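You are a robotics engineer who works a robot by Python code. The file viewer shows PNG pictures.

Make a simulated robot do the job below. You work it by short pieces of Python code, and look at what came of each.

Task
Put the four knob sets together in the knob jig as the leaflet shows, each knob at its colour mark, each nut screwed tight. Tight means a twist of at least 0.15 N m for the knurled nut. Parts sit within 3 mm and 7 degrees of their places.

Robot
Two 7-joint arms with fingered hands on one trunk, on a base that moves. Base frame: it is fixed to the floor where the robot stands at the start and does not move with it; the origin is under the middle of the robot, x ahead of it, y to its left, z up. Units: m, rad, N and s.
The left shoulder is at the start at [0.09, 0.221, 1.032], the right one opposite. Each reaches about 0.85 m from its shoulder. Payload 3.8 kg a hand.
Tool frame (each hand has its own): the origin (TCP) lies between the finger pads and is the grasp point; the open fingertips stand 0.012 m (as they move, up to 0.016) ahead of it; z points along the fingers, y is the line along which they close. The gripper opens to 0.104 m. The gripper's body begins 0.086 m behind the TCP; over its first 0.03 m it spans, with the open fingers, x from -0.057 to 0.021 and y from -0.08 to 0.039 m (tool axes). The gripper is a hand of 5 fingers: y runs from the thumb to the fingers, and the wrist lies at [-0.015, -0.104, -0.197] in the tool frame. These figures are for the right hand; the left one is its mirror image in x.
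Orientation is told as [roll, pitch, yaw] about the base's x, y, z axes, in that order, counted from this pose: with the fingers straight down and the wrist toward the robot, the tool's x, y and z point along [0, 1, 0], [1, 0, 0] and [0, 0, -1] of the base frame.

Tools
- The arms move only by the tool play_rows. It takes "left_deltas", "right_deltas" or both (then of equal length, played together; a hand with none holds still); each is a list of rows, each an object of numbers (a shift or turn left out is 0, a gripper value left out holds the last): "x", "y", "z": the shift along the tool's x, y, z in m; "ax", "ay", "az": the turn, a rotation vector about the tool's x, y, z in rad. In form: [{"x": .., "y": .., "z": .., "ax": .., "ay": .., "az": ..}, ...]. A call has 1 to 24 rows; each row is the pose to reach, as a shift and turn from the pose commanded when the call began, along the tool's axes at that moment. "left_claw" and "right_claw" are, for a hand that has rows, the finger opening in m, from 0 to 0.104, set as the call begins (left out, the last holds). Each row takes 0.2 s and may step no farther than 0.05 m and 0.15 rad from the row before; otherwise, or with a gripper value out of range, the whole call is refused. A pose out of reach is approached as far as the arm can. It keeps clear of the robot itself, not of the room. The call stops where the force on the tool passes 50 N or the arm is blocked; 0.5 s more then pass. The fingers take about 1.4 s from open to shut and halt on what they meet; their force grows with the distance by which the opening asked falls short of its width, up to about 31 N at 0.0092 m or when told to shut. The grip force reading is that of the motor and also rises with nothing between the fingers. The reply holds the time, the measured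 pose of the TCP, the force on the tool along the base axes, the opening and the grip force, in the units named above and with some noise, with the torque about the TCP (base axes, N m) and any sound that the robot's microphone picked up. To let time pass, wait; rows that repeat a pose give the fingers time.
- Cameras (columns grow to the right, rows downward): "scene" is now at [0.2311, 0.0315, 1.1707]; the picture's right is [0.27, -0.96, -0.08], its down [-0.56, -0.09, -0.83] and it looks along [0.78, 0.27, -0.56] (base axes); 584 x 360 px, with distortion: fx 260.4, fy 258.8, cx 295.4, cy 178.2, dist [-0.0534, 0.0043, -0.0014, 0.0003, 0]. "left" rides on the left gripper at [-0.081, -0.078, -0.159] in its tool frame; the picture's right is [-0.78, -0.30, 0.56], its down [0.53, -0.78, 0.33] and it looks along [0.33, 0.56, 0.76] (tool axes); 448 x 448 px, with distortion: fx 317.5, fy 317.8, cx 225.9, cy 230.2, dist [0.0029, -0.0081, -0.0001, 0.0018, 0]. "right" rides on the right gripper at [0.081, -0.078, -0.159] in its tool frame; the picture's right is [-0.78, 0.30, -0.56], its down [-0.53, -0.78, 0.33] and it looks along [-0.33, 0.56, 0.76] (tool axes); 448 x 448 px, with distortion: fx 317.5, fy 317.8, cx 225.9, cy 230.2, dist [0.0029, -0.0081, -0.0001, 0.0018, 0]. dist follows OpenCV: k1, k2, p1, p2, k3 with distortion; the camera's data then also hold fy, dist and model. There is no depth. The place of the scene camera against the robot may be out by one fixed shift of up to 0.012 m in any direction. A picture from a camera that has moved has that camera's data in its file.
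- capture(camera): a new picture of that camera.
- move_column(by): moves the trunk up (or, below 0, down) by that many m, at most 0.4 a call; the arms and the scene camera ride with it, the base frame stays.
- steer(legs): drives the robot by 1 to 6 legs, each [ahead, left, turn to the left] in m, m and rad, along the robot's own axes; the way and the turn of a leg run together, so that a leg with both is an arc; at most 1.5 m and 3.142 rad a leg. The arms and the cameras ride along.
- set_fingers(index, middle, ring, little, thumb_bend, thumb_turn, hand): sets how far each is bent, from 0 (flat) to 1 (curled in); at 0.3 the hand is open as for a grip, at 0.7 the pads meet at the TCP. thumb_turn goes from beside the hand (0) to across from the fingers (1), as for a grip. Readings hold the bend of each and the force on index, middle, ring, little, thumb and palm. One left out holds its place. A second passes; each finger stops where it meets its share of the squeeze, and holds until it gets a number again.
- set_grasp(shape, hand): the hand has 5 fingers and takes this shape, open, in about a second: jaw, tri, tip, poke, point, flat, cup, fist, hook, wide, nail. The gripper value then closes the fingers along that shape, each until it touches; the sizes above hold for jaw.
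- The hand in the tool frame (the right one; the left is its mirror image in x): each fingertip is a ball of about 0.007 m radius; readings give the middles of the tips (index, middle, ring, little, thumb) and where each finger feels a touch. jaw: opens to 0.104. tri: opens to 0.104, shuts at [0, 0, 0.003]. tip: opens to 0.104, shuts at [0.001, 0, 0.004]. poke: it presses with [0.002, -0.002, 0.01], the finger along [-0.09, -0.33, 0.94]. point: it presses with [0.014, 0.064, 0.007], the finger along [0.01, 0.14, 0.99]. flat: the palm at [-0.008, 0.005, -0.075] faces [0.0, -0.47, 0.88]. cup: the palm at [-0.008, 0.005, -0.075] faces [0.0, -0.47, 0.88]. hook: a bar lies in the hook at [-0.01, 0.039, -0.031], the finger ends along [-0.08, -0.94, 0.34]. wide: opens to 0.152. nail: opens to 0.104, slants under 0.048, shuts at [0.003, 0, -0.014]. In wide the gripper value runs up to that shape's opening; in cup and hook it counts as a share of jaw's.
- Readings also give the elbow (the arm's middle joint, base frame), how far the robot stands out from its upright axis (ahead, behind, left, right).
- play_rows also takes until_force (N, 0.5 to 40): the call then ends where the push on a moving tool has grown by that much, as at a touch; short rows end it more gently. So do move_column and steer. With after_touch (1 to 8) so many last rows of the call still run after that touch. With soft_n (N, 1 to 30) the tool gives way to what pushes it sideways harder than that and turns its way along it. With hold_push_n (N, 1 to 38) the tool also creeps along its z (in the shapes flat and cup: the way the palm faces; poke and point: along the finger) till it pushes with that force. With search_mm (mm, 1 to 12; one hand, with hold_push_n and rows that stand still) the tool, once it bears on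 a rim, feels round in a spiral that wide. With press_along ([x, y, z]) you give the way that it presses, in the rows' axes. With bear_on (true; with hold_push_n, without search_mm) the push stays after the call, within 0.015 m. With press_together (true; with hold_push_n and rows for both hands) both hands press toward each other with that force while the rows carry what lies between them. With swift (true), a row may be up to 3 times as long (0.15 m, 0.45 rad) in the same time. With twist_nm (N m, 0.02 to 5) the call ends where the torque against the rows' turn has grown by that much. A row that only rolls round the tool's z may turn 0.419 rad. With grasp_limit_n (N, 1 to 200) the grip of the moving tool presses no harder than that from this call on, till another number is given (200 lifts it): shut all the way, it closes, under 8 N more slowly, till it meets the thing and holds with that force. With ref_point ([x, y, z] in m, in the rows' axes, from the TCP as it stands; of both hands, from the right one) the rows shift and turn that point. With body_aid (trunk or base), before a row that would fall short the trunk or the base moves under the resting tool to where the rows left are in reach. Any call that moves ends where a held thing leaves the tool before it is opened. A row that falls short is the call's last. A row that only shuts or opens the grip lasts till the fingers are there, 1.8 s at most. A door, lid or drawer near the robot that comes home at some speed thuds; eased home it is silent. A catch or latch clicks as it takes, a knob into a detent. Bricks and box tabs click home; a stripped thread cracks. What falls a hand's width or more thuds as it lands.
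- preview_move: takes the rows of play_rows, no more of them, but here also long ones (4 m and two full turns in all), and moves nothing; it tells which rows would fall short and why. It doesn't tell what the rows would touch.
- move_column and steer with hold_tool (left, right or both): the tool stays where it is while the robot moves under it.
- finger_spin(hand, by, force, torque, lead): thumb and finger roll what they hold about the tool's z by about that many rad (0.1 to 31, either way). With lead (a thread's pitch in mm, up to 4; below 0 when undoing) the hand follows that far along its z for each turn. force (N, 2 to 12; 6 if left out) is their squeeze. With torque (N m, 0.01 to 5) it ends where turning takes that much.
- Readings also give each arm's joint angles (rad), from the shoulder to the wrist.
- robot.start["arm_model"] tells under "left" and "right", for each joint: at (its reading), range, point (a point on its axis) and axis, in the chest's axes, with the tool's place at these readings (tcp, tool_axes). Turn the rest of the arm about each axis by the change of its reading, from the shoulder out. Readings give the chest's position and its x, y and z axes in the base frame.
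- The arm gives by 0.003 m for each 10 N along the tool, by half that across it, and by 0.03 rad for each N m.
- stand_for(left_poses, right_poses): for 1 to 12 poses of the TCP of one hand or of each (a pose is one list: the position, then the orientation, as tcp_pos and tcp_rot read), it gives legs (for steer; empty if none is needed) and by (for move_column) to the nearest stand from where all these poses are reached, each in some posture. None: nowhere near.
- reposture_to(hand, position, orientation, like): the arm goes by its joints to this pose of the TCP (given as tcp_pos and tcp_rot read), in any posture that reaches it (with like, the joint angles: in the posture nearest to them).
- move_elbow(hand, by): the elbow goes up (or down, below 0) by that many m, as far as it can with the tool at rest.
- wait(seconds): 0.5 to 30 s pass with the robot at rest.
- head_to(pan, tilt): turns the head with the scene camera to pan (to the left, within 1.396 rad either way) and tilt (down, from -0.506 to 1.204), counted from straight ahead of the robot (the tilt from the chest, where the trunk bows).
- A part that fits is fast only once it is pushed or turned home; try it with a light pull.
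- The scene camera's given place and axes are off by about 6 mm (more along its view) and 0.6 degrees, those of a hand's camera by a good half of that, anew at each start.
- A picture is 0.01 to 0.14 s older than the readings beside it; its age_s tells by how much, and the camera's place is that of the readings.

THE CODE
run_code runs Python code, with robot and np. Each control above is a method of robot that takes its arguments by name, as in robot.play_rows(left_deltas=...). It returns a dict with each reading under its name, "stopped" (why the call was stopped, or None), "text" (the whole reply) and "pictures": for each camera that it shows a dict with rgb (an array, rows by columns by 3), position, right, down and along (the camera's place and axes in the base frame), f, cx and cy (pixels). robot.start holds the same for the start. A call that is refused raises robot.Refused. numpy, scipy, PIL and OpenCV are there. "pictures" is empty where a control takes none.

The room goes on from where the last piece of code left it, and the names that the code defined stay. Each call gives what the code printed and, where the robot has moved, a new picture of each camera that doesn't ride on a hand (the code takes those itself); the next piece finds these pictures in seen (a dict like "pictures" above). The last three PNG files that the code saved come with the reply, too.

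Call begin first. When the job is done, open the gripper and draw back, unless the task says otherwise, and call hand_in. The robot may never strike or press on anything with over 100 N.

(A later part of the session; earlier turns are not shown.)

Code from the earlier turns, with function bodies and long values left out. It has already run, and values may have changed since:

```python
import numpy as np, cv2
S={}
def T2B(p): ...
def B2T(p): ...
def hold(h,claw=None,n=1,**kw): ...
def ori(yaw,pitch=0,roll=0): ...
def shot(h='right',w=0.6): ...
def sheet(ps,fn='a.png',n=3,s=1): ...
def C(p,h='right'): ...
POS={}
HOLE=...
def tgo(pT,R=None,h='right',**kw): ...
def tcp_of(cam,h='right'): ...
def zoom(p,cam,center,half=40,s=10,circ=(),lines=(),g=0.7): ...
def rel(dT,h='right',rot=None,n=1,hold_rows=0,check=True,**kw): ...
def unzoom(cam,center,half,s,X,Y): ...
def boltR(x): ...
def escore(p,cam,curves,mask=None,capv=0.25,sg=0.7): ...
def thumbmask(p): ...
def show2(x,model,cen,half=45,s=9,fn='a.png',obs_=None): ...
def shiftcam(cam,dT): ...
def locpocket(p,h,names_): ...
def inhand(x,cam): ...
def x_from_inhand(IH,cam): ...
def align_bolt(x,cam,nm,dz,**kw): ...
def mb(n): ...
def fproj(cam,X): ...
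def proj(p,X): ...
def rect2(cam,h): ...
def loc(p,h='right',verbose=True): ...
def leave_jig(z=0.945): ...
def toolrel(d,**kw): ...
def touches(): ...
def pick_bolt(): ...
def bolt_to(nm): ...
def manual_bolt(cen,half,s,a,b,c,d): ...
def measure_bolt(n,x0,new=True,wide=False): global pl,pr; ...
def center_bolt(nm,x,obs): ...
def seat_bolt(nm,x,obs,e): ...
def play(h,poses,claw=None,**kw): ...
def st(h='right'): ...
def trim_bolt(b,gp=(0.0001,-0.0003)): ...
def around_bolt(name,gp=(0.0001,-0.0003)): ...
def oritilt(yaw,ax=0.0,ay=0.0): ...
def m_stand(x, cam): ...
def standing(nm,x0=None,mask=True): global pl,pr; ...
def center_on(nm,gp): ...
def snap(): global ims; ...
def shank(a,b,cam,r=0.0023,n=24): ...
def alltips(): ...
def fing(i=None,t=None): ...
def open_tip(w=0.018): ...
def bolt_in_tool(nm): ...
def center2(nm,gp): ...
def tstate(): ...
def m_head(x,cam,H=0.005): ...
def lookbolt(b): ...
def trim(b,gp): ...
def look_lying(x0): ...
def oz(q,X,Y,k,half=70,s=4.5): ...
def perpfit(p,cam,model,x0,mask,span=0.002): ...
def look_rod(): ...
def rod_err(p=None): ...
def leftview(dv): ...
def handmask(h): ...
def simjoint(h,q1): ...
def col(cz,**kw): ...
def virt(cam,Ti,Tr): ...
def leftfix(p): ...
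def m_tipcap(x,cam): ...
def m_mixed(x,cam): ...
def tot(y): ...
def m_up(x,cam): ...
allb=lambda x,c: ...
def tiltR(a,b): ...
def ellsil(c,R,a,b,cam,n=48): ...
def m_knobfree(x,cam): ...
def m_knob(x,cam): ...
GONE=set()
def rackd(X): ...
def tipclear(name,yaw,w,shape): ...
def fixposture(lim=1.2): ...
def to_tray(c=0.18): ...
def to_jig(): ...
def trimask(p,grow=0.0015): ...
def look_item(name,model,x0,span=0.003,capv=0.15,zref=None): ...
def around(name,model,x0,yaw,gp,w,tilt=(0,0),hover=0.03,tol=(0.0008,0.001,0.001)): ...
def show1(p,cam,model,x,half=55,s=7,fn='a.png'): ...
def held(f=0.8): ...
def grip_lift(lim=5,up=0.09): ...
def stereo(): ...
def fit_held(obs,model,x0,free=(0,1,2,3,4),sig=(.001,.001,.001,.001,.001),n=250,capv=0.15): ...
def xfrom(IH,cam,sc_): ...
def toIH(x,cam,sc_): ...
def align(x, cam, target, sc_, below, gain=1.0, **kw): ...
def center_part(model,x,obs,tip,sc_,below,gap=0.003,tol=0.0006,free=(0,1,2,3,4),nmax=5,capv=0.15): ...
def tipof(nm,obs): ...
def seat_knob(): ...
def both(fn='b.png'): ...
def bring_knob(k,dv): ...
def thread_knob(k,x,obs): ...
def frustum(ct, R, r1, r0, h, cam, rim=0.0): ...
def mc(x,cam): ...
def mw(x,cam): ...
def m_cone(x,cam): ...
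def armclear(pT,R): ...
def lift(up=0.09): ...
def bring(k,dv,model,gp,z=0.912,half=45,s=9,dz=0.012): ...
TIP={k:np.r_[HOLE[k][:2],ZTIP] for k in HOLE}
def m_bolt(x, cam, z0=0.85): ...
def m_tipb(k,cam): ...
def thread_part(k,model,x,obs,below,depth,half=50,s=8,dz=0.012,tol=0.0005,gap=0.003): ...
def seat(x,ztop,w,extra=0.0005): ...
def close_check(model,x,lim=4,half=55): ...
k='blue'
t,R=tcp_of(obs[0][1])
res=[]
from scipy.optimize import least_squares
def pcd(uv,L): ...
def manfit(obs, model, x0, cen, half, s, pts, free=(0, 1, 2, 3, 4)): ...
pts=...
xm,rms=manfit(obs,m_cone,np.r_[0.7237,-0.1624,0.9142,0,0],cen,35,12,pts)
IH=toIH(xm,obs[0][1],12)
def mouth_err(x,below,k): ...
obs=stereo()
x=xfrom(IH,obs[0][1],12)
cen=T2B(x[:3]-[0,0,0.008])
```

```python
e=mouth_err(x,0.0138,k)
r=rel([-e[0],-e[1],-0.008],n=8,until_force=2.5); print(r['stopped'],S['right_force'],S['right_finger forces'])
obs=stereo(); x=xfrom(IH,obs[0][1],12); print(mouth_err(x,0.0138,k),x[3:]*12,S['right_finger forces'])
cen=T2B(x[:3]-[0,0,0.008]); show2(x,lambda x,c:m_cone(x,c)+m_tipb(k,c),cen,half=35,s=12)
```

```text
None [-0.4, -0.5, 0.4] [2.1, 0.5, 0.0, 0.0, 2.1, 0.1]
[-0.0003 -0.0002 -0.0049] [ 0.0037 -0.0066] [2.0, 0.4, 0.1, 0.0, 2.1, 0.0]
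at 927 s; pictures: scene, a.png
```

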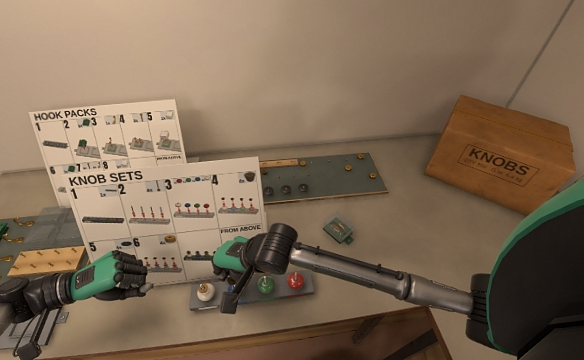

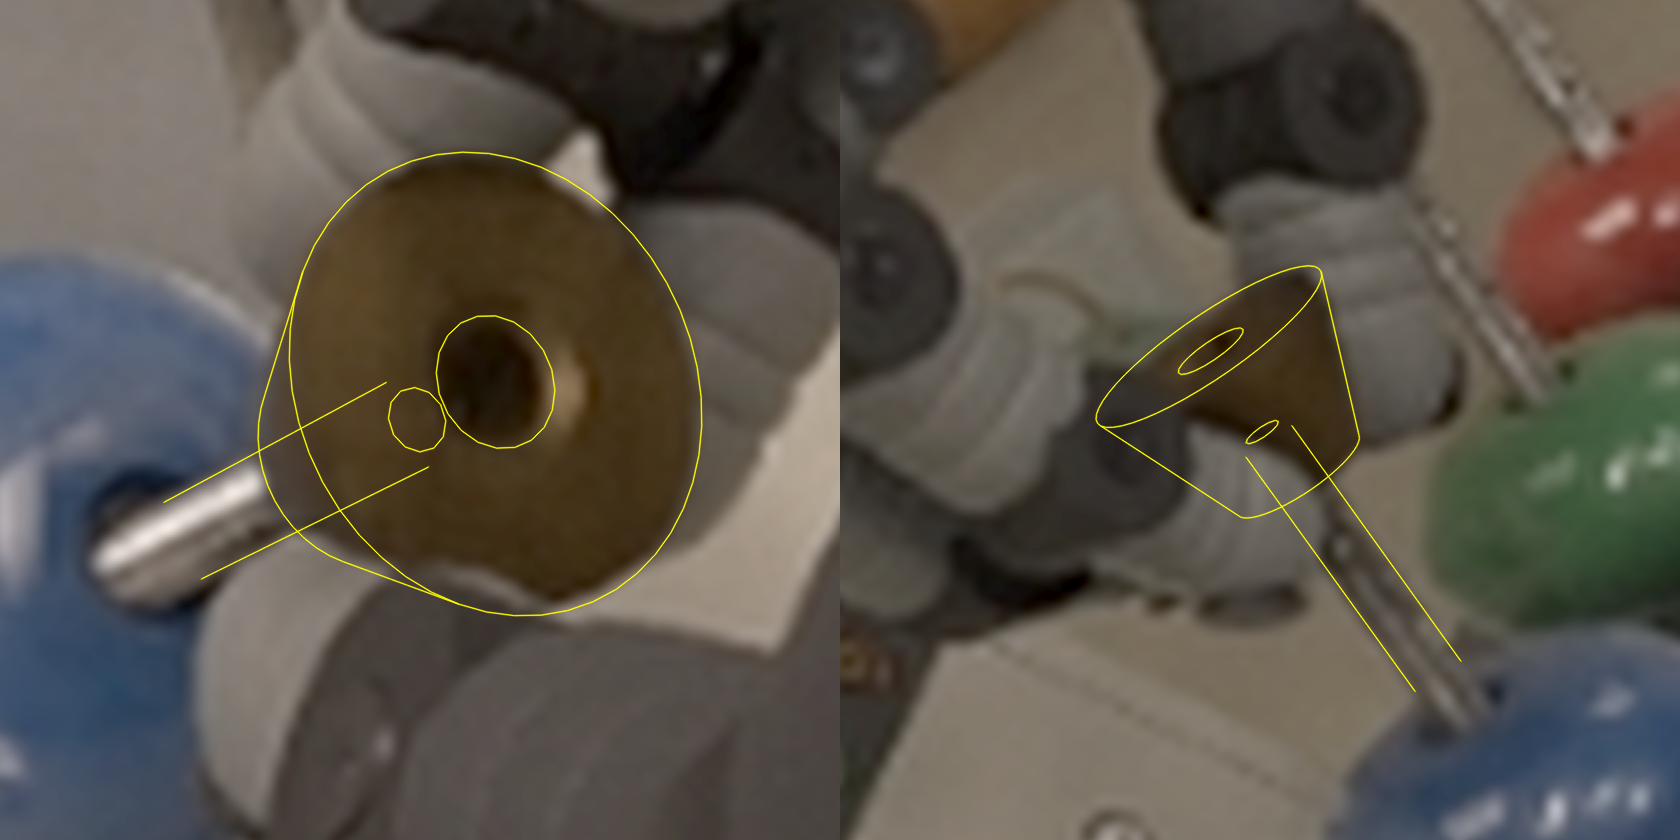

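```python
seat(x,0.8665,0.034,extra=0)
def look_seated(k,model,z):
    global obs
    obs=stereo(); xs,sc=fit_held(obs,model,np.r_[HOLE[k][:2],z,0,0],n=100); print('seated',xs,xs[3:]*12,sc)
    show2(xs,model,T2B(xs[:3]-[0,0,0.01]),half=55,s=8,fn='b.png'); return xs
look_seated(k,m_cone,0.860)
```

```text
None [ 0.7287 -0.1675  0.8578] [0.3, 0.2, -1.0] [2.0, 0.5, 0.1, 0.0, 2.1, 0.1]
[0.1, 0.1, 0.0, 0.1, 0.0, 0.0] 0.0341
None [ 0.7282 -0.1677  0.9113]
seated [ 0.7264 -0.165   0.8599  0.0026 -0.0003] [ 0.0315 -0.0035] 0.11783810984227076
at 935 s; pictures: scene, b.png
```

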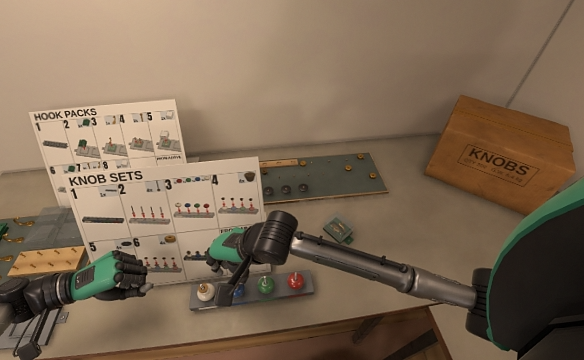

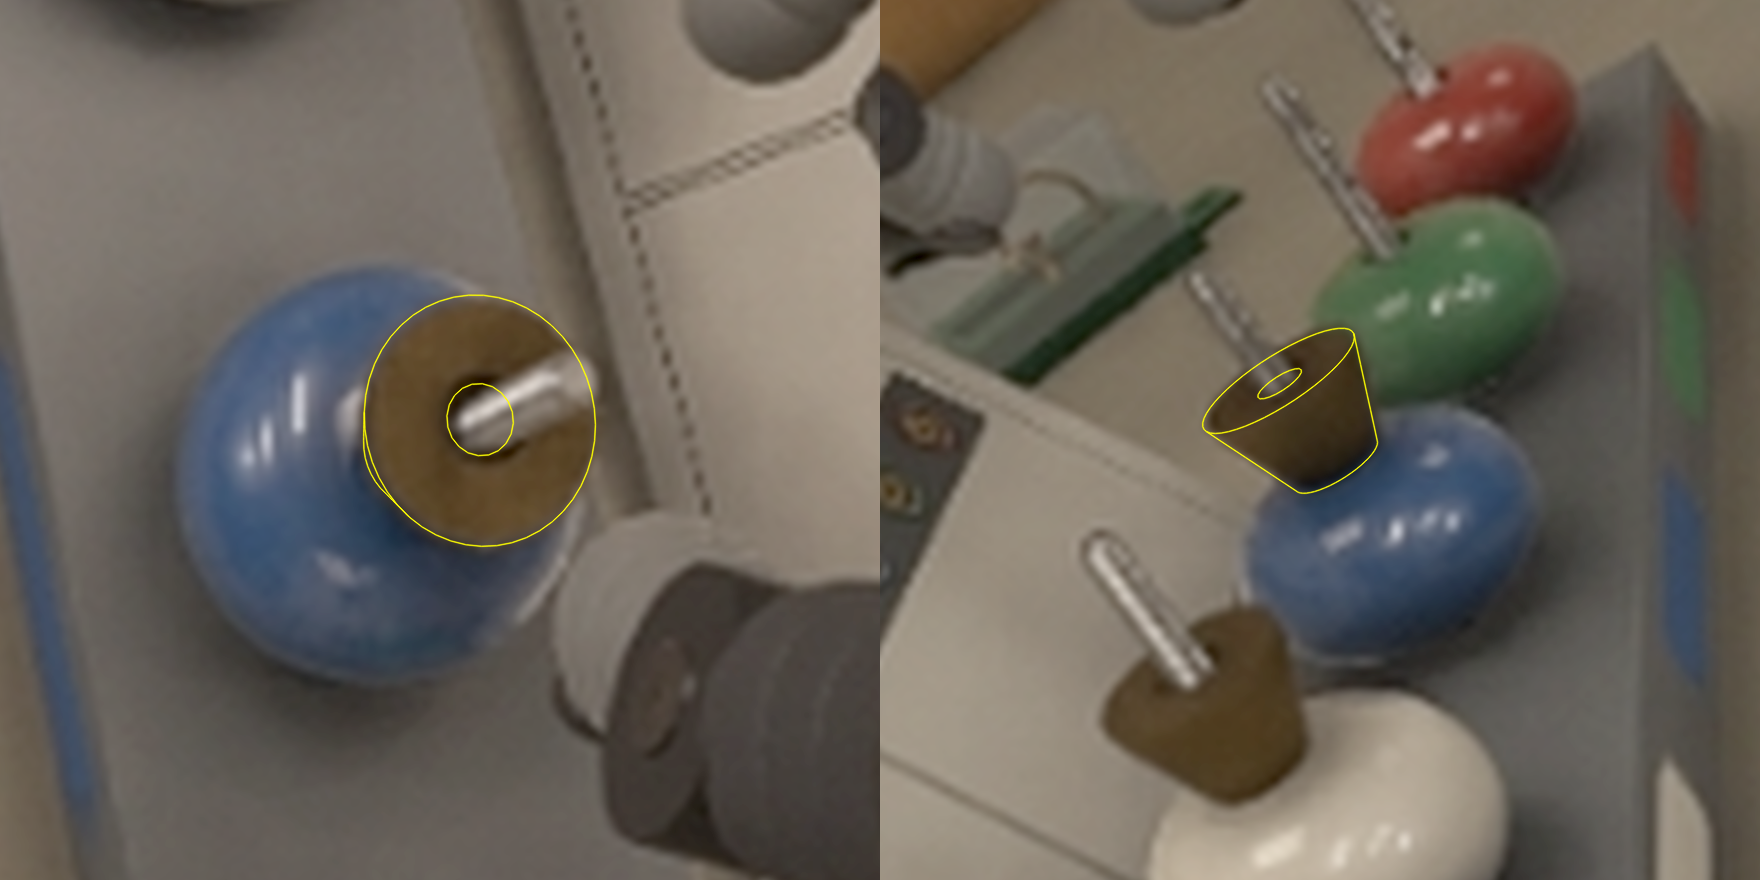

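```python
GC=np.array([-0.0008,0.0,0.0020])
leave_jig(); to_tray()
p,cam,x,tl=around('c2',m_cone,np.r_[POS['c2'],0,0],1.25,GC,0.032,hover=0.025,tol=(0.0006,0.001,0.0007))
show1(p,cam,m_cone,x,half=55,s=8)
x1=close_check(m_cone,x)
```

```text
clear (0.069, np.float64(0.075), np.float64(0.036)) [1.358, 0.421, -0.621, 0.761, 1.239, -1.335, -0.892]
c2 [ 1.1183 -0.2552  0.8255] sc 0.114 in tool [ 0.5  1.2 25.3]
c2 [ 1.1195 -0.2555  0.8255] sc 0.117 in tool [-0.5  0.8  2.9]
c2 [ 1.1183 -0.2542  0.8255] sc 0.113 in tool [-0.1 -1.   0.6]
c2 [ 1.1195 -0.2547  0.8255] sc 0.116 in tool [-1.5  0.4  3.3]
c2 [ 1.1198 -0.2548  0.8255] sc 0.115 in tool [-1.   0.3  1.8]
F 0.0,0.0 - tips [0.0082, 0.0234, 0.0041] [0.0002, -0.024, 0.0028] [-0.03, 0.2, -0.08]
[1.9, 2.1, 0.1, 0.0, 3.9, 0.0] 0.0131 [0.6, -0.2, -0.4]
   right_touch: [[0.0053, 0.0073, 0.0037], [-0.0063, 0.0081, 0.0017], -, -, [0.0011, -0.0113, 0.0029]] tips [0.0085, 0.0117, 0.0038] [-0.0092, 0.0125, 0.0041] [0.0015, -0.0169, 0.002]
[ 1.12   -0.2555  0.8255 -0.0008  0.    ] [-0.0094  0.0002] 0.05165648416222462
at 956 s; pictures: scene, a.png, c.png
```

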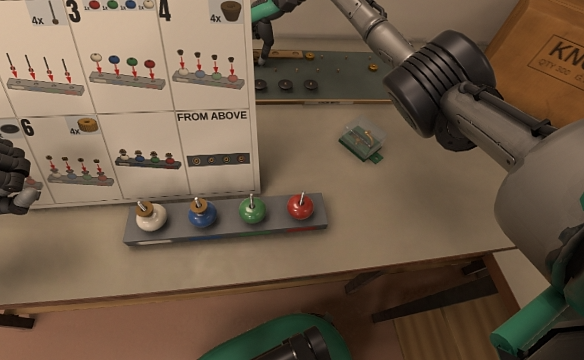

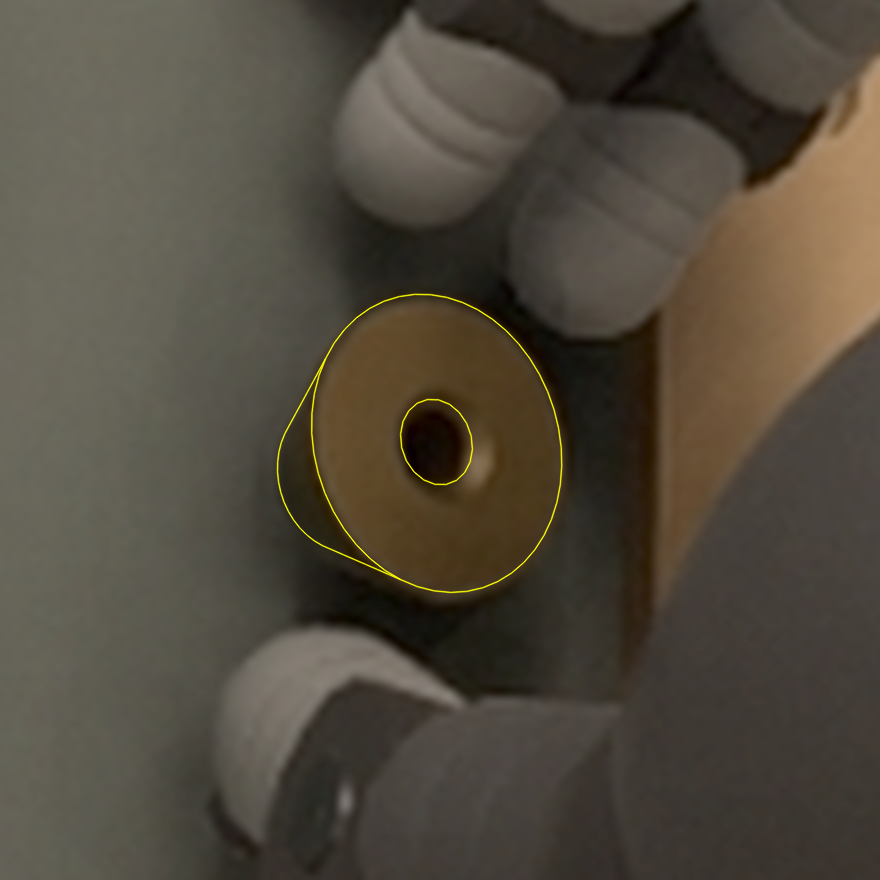

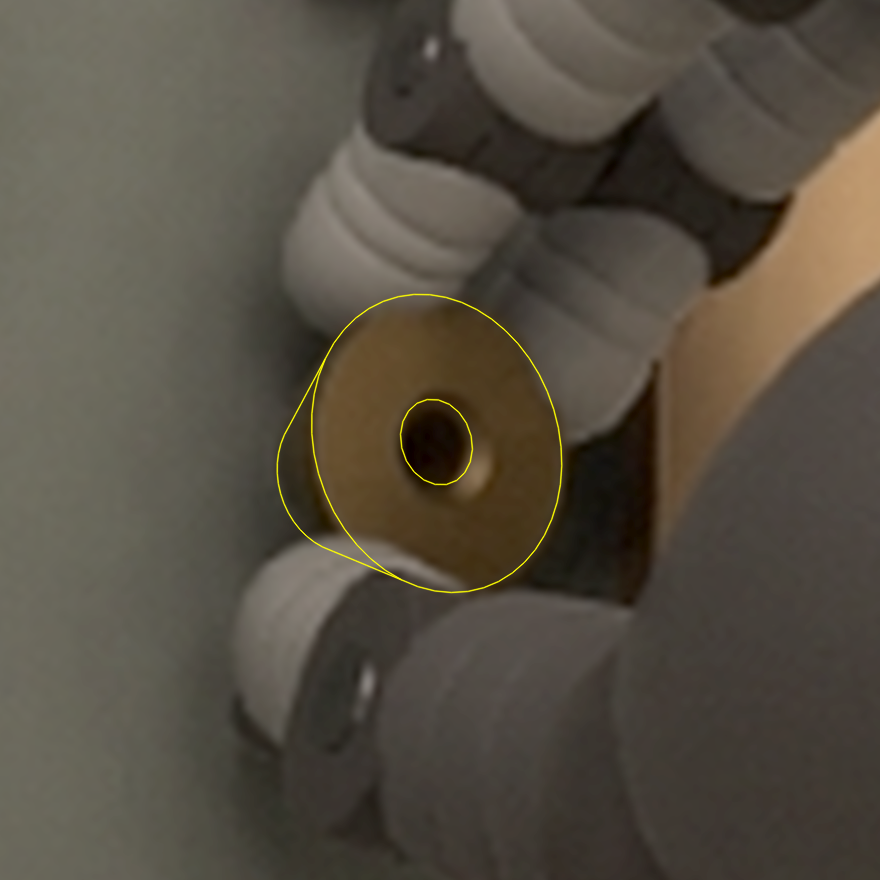

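```python
lift(); GONE.add('c2')
tgo([1.09,-0.33,0.93],ori(1.1),step=0.03)
k='green'; x,obs=bring(k,-0.07,m_cone,GC+[0,-0.001,-0.001],z=0.908)
```

```text
right_touch: [[0.0054, 0.0081, 0.0023], [-0.006, 0.0085, 0.0022], -, -, [0.0005, -0.0116, 0.0017]] tips [0.0085, 0.0117, 0.0038] [-0.0092, 0.0125, 0.0041] [0.0015, -0.0169, 0.002]
   right_touch: [[0.0058, 0.0073, 0.0017], [-0.0066, 0.009, 0.0018], -, -, [0.0016, -0.0112, 0.0017]] tips [0.0085, 0.0117, 0.0038] [-0.0092, 0.0125, 0.0041] [-0.0004, -0.0168, 0.0019]
loc: only 4 points left
[ 0.7287 -0.2368  0.9063  0.0055  0.0021] [0.0654 0.0254] 0.08011448832712814 (array([-0.0021,  0.0001,  0.0021]), array([-0.0528, -0.0309, -0.9981]))
at 972 s; pictures: scene, a.png
```

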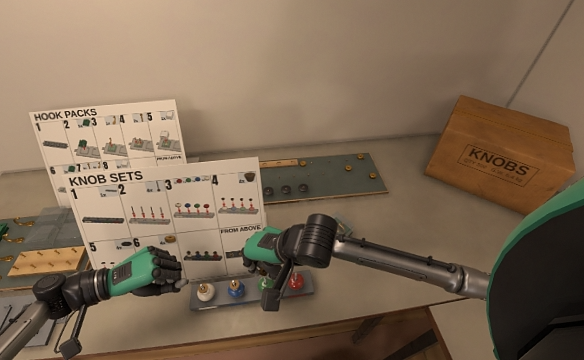

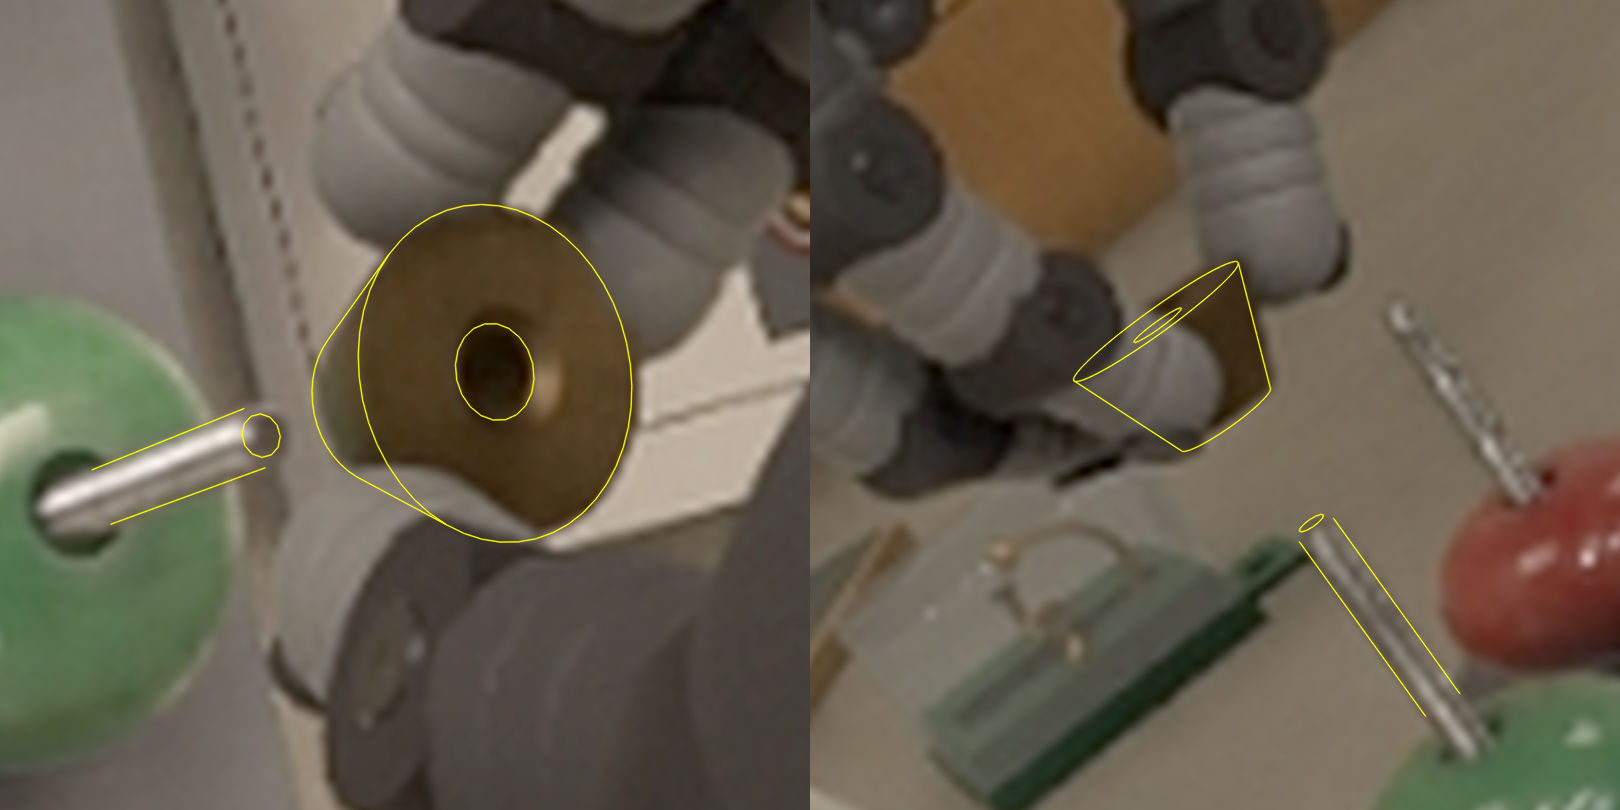

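```python
x,obs=thread_part(k,m_cone,x,obs,0.0138,0.009)
```

```text
loc: only 4 points left
mouth - tip mm [ 0.3 -0.4  4.4] tilt [ 0.035 -0.034] sc 0.076 in tool [-1.5 -0.7  1.3]
loc: only 4 points left
mouth - tip mm [-0.3 -0.1  3.6] tilt [ 0.004 -0.038] sc 0.077 in tool [-1.6 -0.5  1.7]
None [ 0.7266 -0.2338  0.8846] [-0.7, -0.4, -0.1]
loc: only 4 points left
[ 0.7273 -0.2351  0.8825  0.0005 -0.0029] [ 0.0064 -0.035 ] (array([-0.0017, -0.0005,  0.0016]), array([-0.027 , -0.0806, -0.9964]))
at 977 s; pictures: scene, a.png
```

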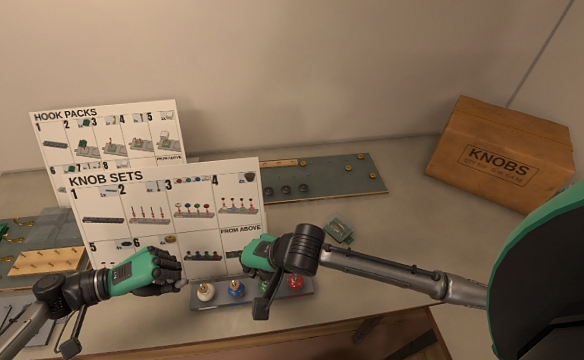

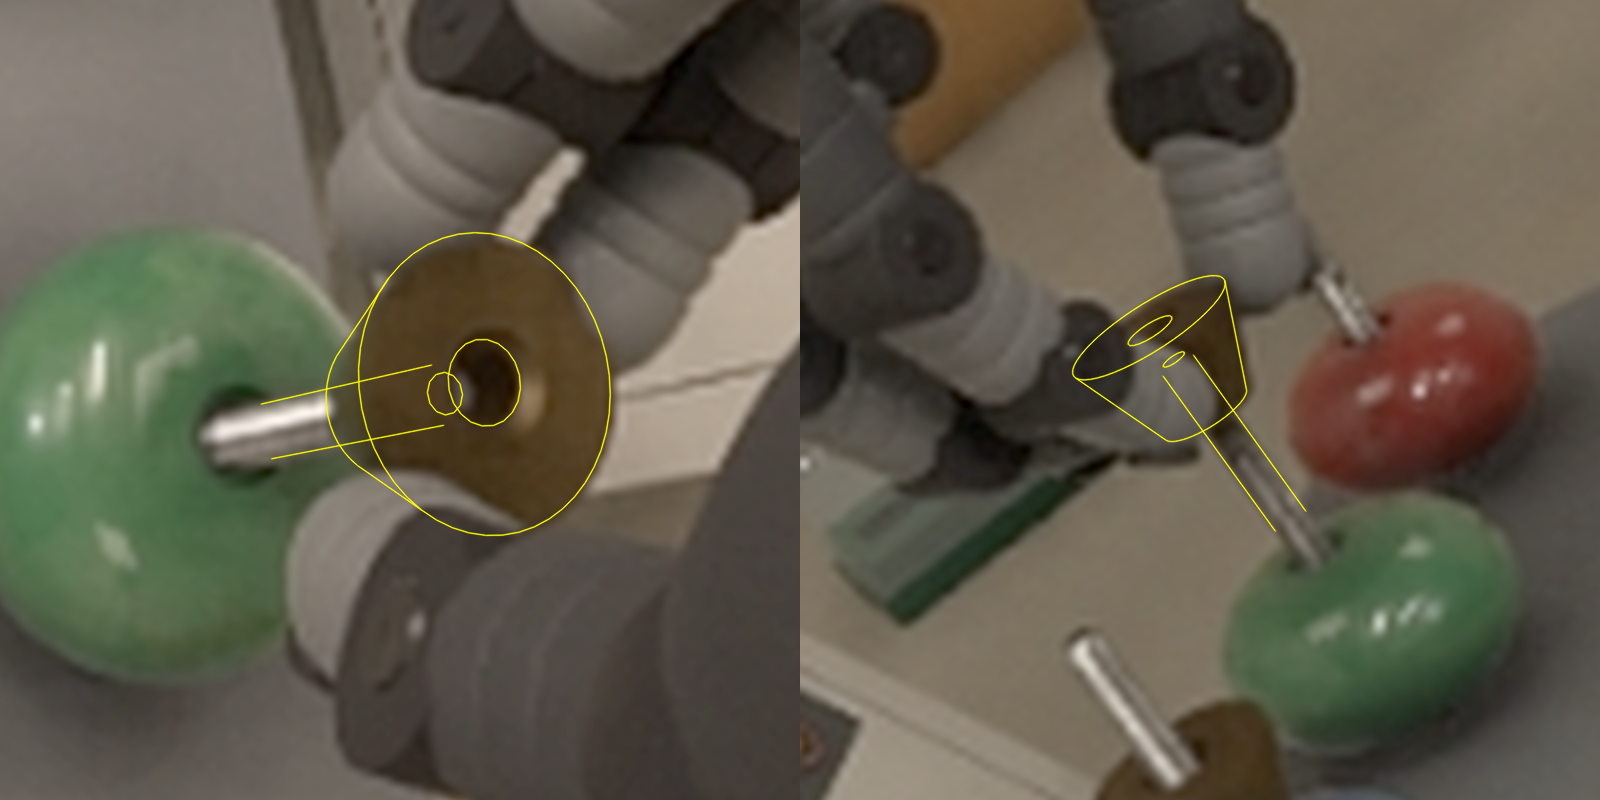

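```python
seat(x,0.8605,0.032); look_seated(k,m_cone,0.860)
leave_jig(); leftview(0); to_tray()
print([ (y,round(tipclear('c1',y,0.032,'tri'),4)) for y in (1.1,1.15,1.2,1.25)])
p,cam,x,tl=around('c1',m_cone,np.r_[POS['c1'],0,0],1.2,GC,0.032,hover=0.025,tol=(0.0006,0.001,0.0007))
x1=close_check(m_cone,x)
```

```text
None [ 0.7263 -0.2344  0.8604] [0.4, 0.0, 0.2] [1.5, 2.8, 0.1, 0.0, 4.3, 0.1]
[0.0, 0.0, 0.0, 0.0, 0.0, 0.0] 0.0328
None [ 0.7265 -0.2344  0.9126]
loc: only 4 points left
seated [ 0.7278 -0.2344  0.8581 -0.0033  0.0001] [-0.0396  0.0018] 0.10578500870745096
[(1.1, np.float64(0.0086)), (1.15, np.float64(0.0098)), (1.2, np.float64(0.011)), (1.25, np.float64(0.0123))]
clear (0.049, np.float64(0.079), np.float64(0.038)) [1.374, 0.337, -0.656, 0.766, 1.178, -1.279, -0.75]
c1 [ 1.1148 -0.2023  0.8255] sc 0.106 in tool [-1.2  0.8 27.1]
c1 [ 1.1141 -0.2019  0.8255] sc 0.111 in tool [-0.6 -0.7  2.1]
F 0.0,0.1 - tips [0.0075, 0.0233, 0.004] [-0.0007, -0.0242, 0.0035] [0.0, 0.24, 0.1]
[1.4, 1.7, 0.1, 0.0, 2.6, 0.0] 0.0169 [0.6, 0.2, 0.1]
   right_touch: [[0.0055, 0.0103, 0.0039], [-0.0058, 0.0102, 0.0042], -, -, [0.0009, -0.0102, 0.0038]] tips [0.008, 0.0151, 0.0038] [-0.009, 0.0144, 0.0044] [-0.0001, -0.0158, 0.0029]
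[ 1.1149 -0.2002  0.8255  0.0002  0.0023] [0.0021 0.0277] 0.0671711185899099
at 1005 s; pictures: scene, b.png, c.png
```

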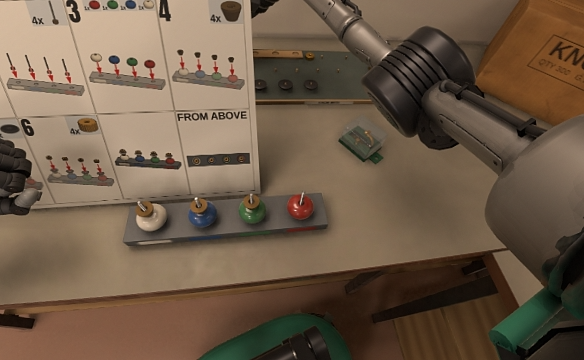

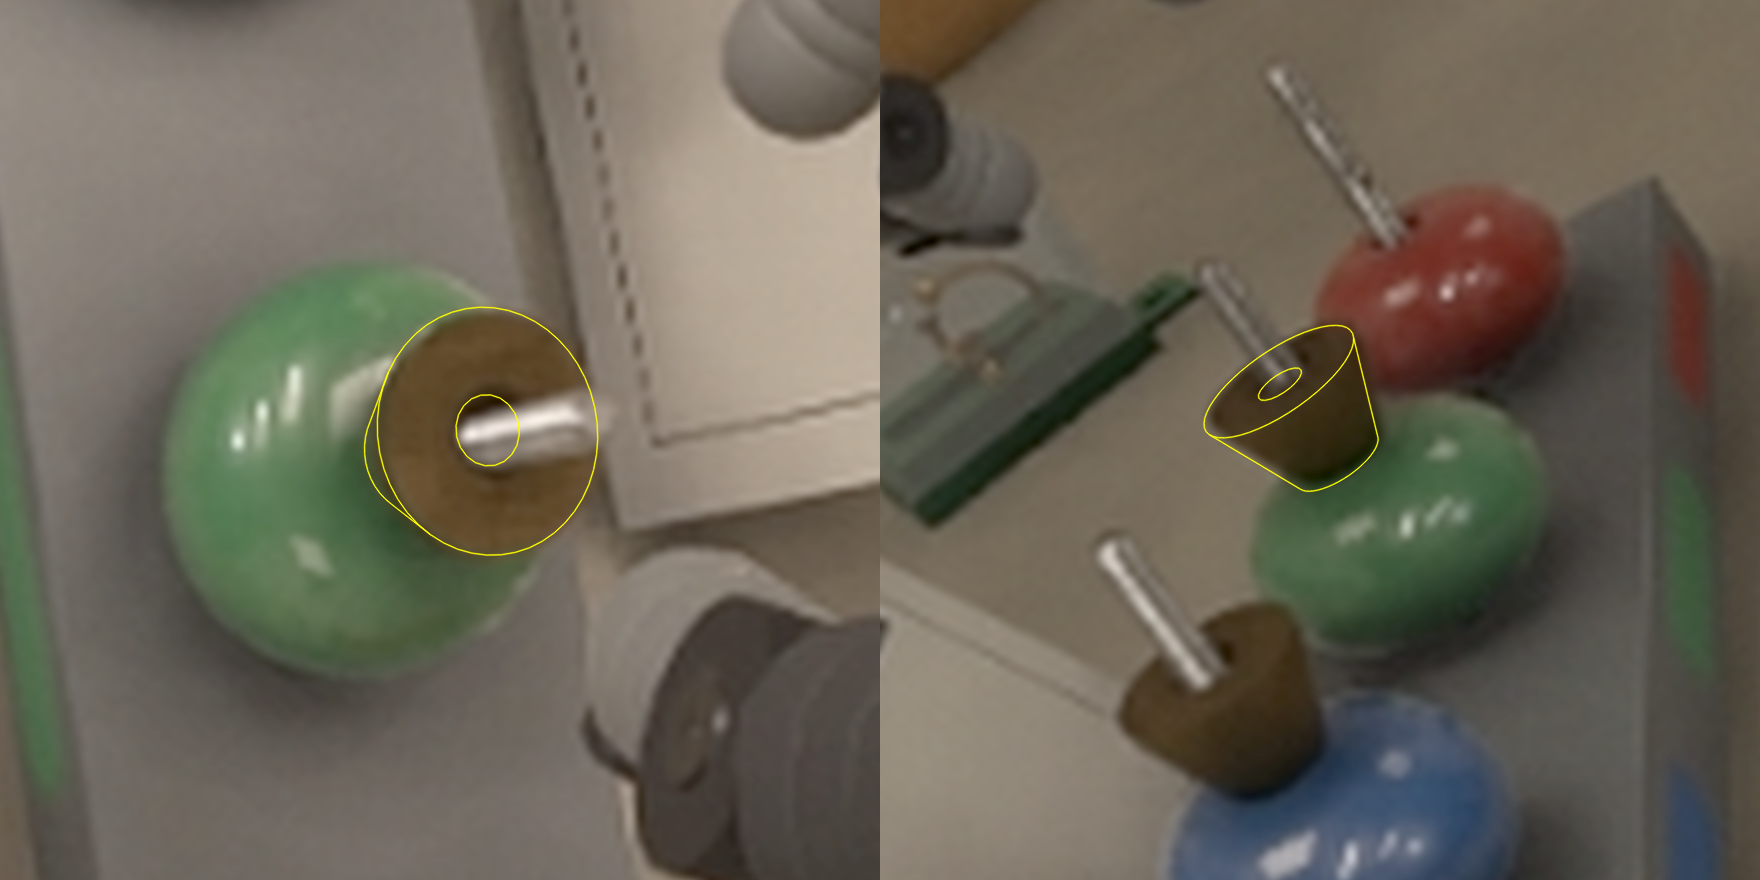

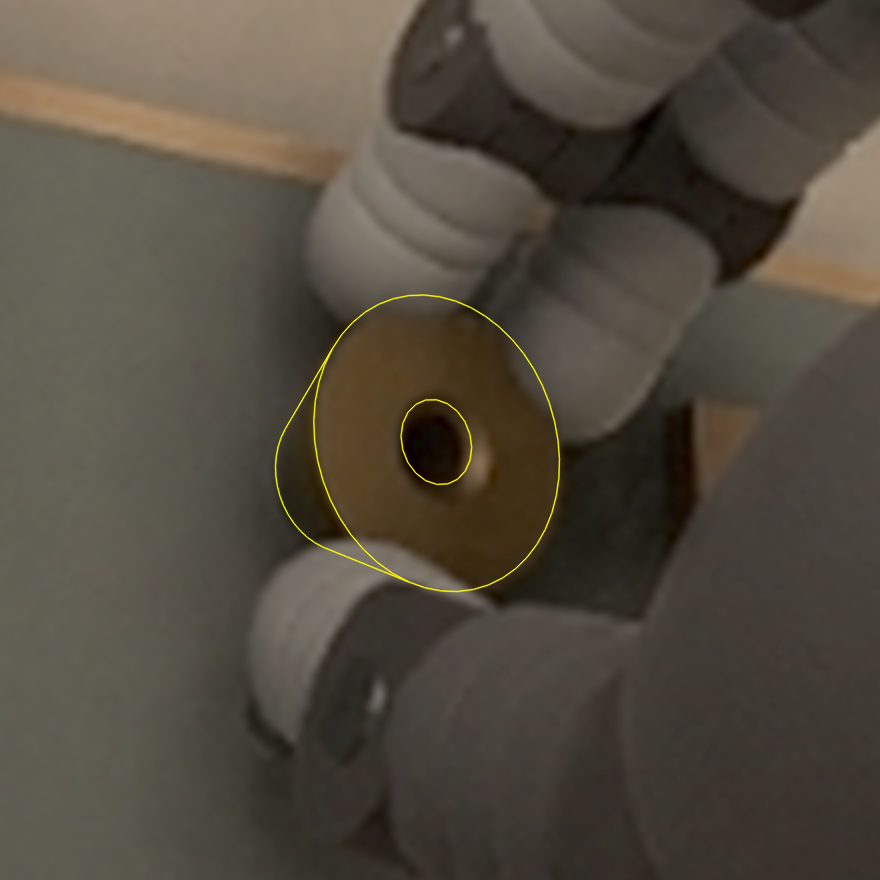

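```python
hold('right',0.030,n=2,grasp_limit_n=200)
p,cam,x,tl=look_item('c1',m_cone,x,span=0.002)
toolrel(np.array([tl[0]-GC[0],tl[1]-GC[1],0.0016]))
p,cam,x,tl=look_item('c1',m_cone,x,span=0.002)
x1=close_check(m_cone,x)
```

```text
c1 [ 1.1148 -0.2007  0.8255] sc 0.111 in tool [-0.8  0.7  2.1]
c1 [ 1.1156 -0.2016  0.8255] sc 0.109 in tool [-0.4  0.4  0.4]
[2.0, 3.0, 0.0, 0.1, 4.3, 0.1] 0.0133 [-0.3, -0.4, -0.6]
   right_touch: [[0.005, 0.0088, 0.0021], [-0.0056, 0.0093, 0.0022], -, -, [-0.0001, -0.01, 0.0024]] tips [0.01, 0.0127, 0.0039] [-0.0082, 0.0133, 0.0046] [0.0003, -0.0162, 0.0028]
[ 1.1158 -0.2014  0.8255 -0.0003 -0.0012] [-0.0035 -0.0144] 0.06485035287978788
at 1010 s; pictures: scene, c.png
```

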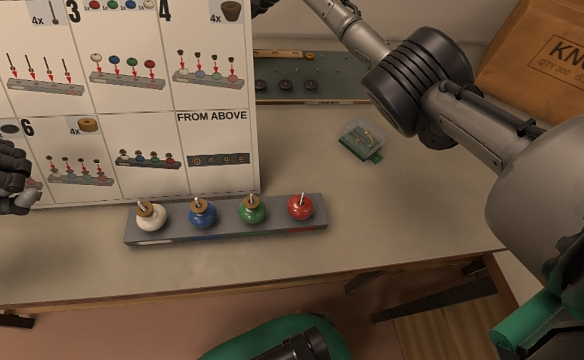

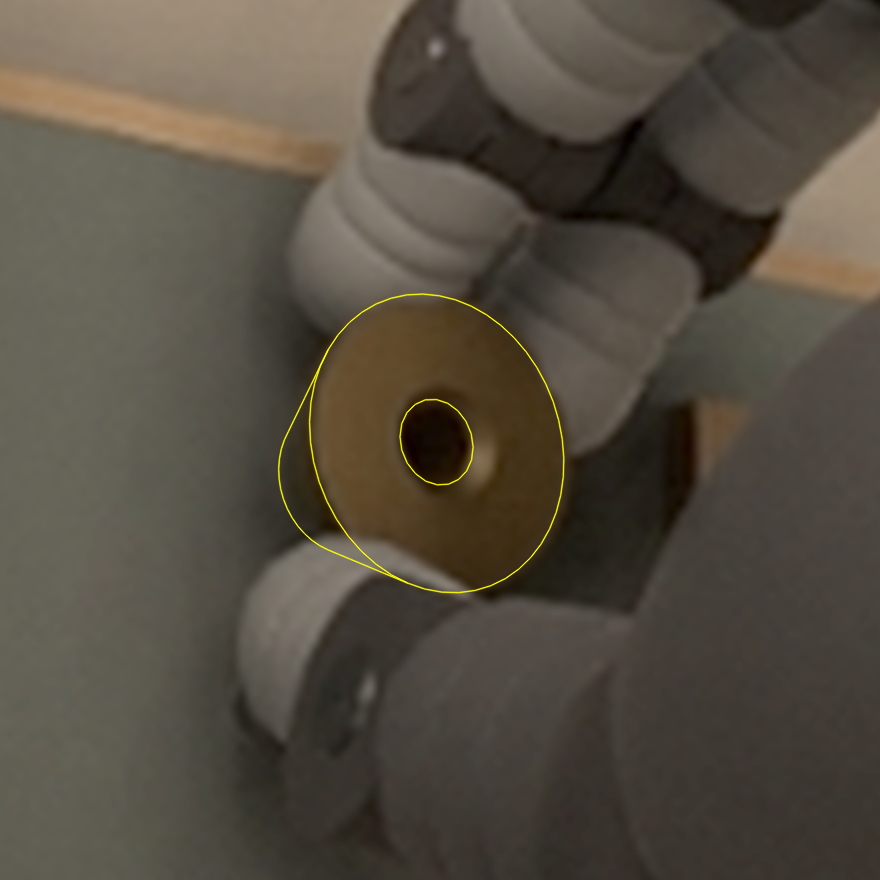

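```python
lift(); GONE.add('c1')
tgo([1.09,-0.33,0.93],ori(1.1),step=0.03)
k='red'; x,obs=bring(k,-0.14,m_cone,GC+[0,-0.001,-0.001],z=0.908)
```

```text
right_touch: [[0.0056, 0.0088, 0.0016], [-0.0047, 0.0088, 0.0017], -, -, [0.0005, -0.0104, 0.0006]] tips [0.01, 0.0127, 0.0039] [-0.0082, 0.0133, 0.0046] [-0.0004, -0.0164, 0.0036]
   right_touch: [[0.0053, 0.009, 0.0026], [-0.006, 0.0083, 0.0022], -, -, [0.0006, -0.0088, 0.0017]] tips [0.0071, 0.0132, 0.0046] [-0.0098, 0.0131, 0.004] [0.0002, -0.0148, 0.003]
[ 0.7296 -0.3063  0.9072  0.0033  0.0007] [0.0399 0.0086] 0.07295401618069633 (array([-0.0016,  0.0004, -0.0002]), array([-0.0308, -0.0227, -0.9993]))
at 1026 s; pictures: scene, a.png
```

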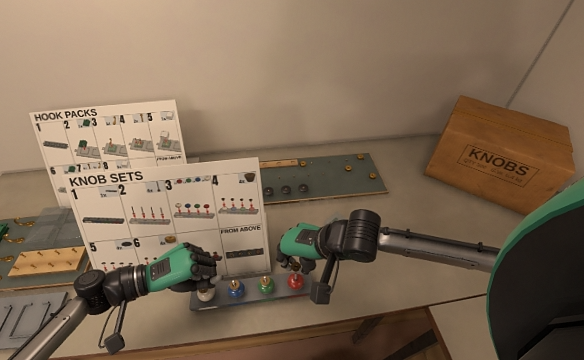

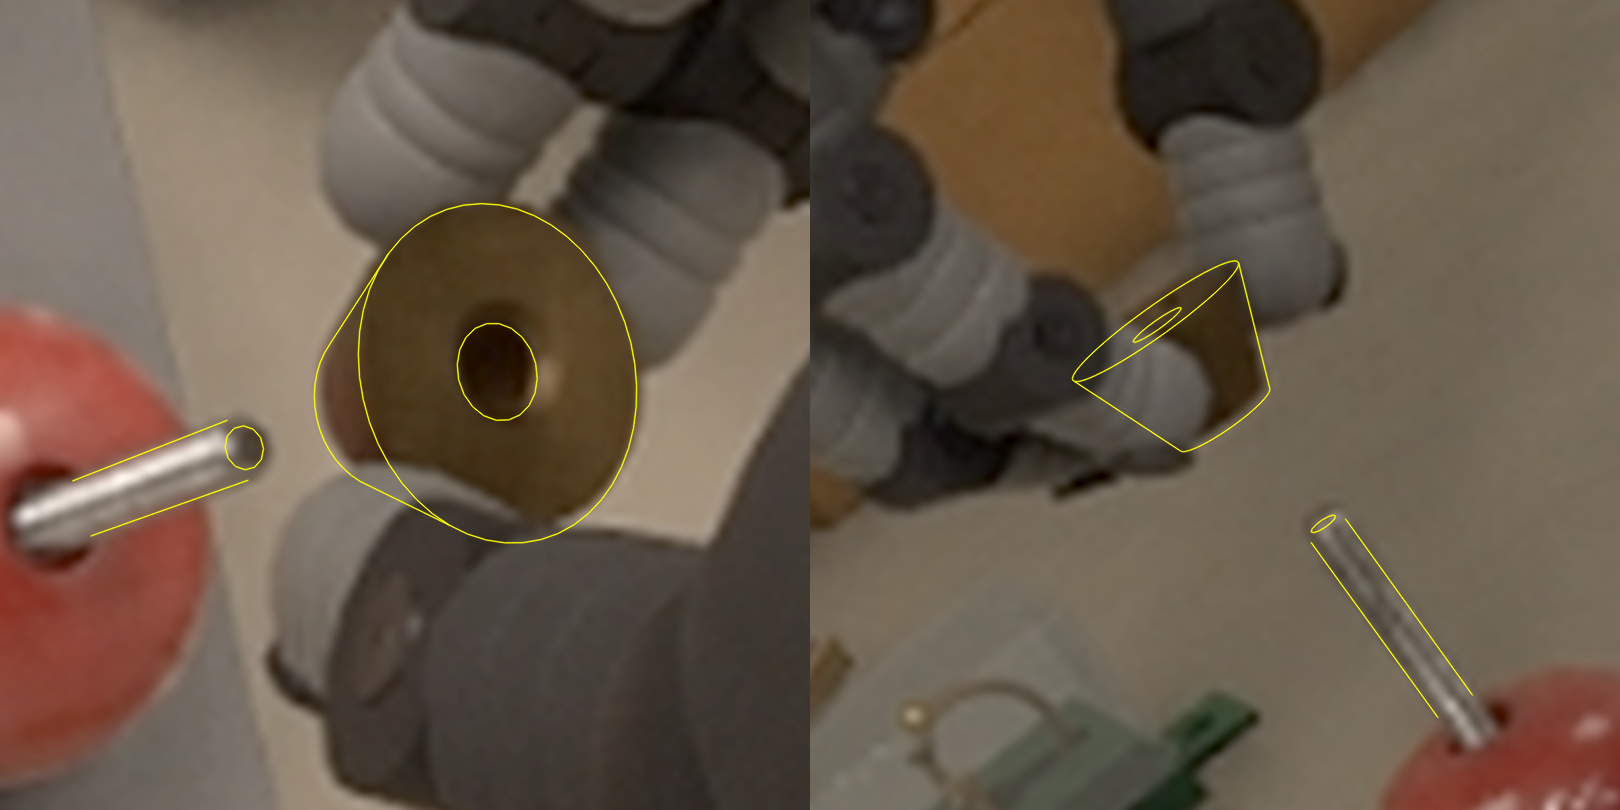

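```python
x,obs=thread_part(k,m_cone,x,obs,0.0138,0.009)
```

```text
mouth - tip mm [-0.8  0.7  4.2] tilt [-0.01  -0.033] sc 0.071 in tool [-0.6  1.1 -1.2]
mouth - tip mm [0.  0.9 3.8] tilt [ 0.004 -0.001] sc 0.071 in tool [-0.4  1.1 -1.6]
mouth - tip mm [0.5 1.1 3.6] tilt [ 0.022 -0.021] sc 0.072 in tool [-0.5  1.2 -1.3]
mouth - tip mm [-0.3  0.2  3. ] tilt [ 0.026 -0.046] sc 0.073 in tool [-0.6  1.1 -0.9]
None [ 0.7263 -0.3068  0.8804] [1.1, 0.6, -0.6]
[ 0.7275 -0.3051  0.8825 -0.0031 -0.0028] [-0.0377 -0.0332] (array([-0.0008,  0.0016, -0.0013]), array([ 0.0338, -0.0261, -0.9991]))
at 1034 s; pictures: scene, a.png
```

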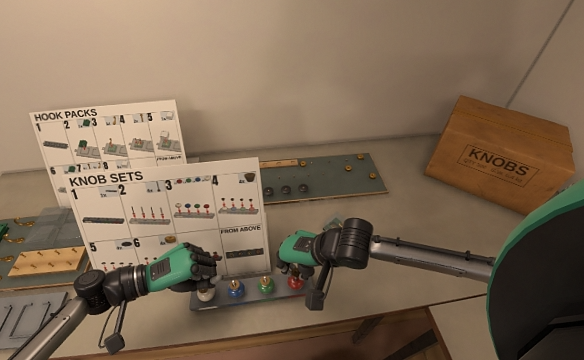

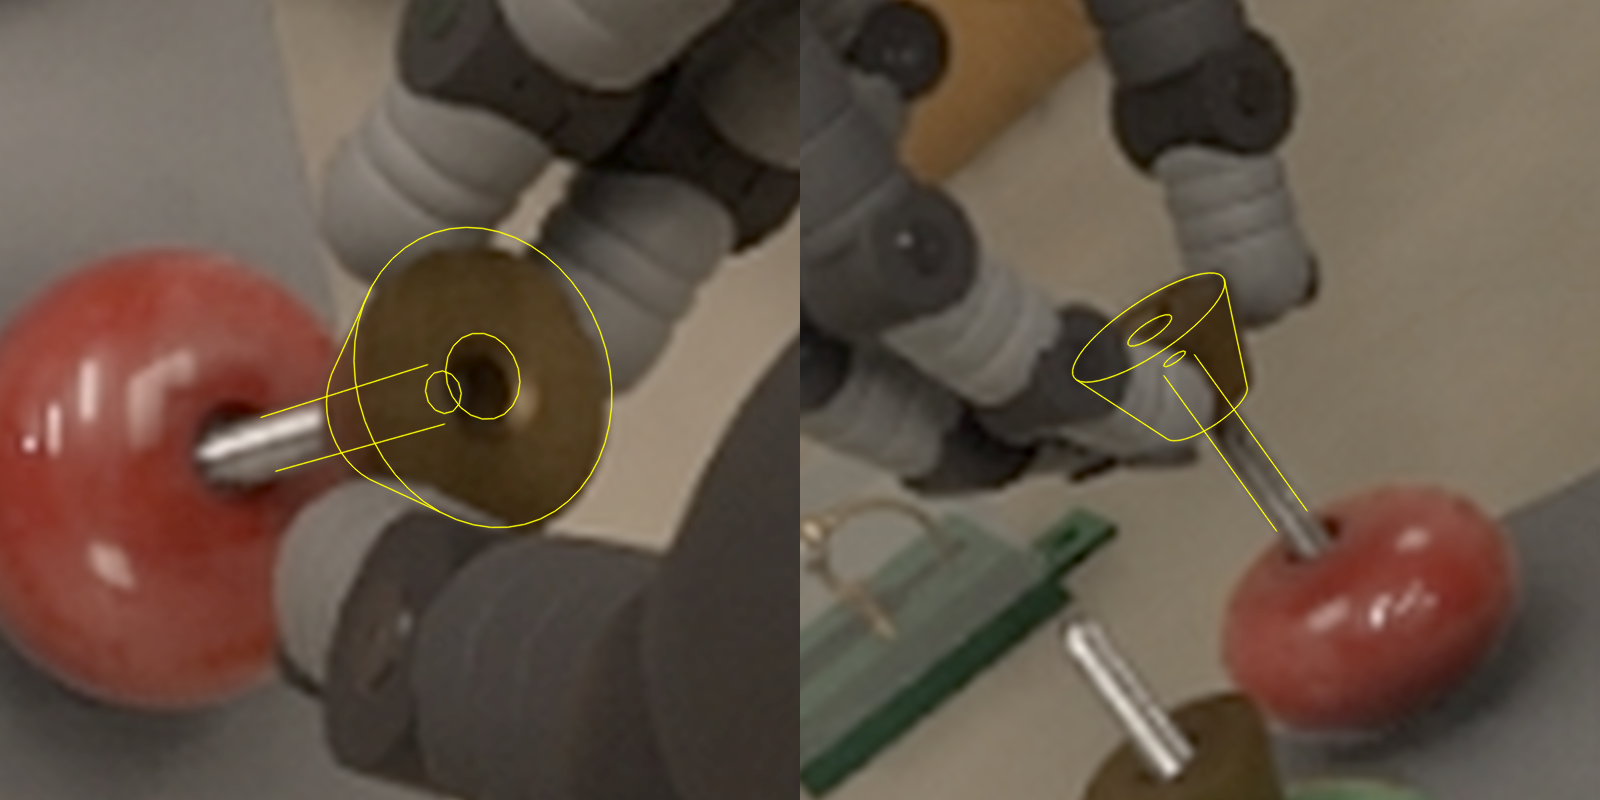

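```python
seat(x,0.8608,0.032); both('b.png')
leave_jig(); leftview(0); to_tray()
hold('right',0.044,grasp_limit_n=200)
WV=[]
for pT,R in [([1.028,-0.3745,0.845],ori(0.7)),([1.06,-0.385,0.85],ori(0.7)),([1.0,-0.44,0.85],ori(0.7))]:
    tgo(pT,R); WV.append(shot(w=0.5))
WC=[C(p) for p in WV]
sheet([zoom(p,c,T2B(POS['w4']),half=40,s=8,g=0.55) for p,c in zip(WV,WC)],'a.png',n=3)
```

```text
None [ 0.7251 -0.3063  0.8587] [0.9, -0.6, -0.8] [1.6, 2.0, 0.1, 0.1, 3.2, 0.0]
[0.0, 0.1, 0.0, 0.1, 0.0, 0.0] 0.0309
None [ 0.724  -0.3068  0.9115]
at 1058 s; pictures: scene, b.png, a.png
```

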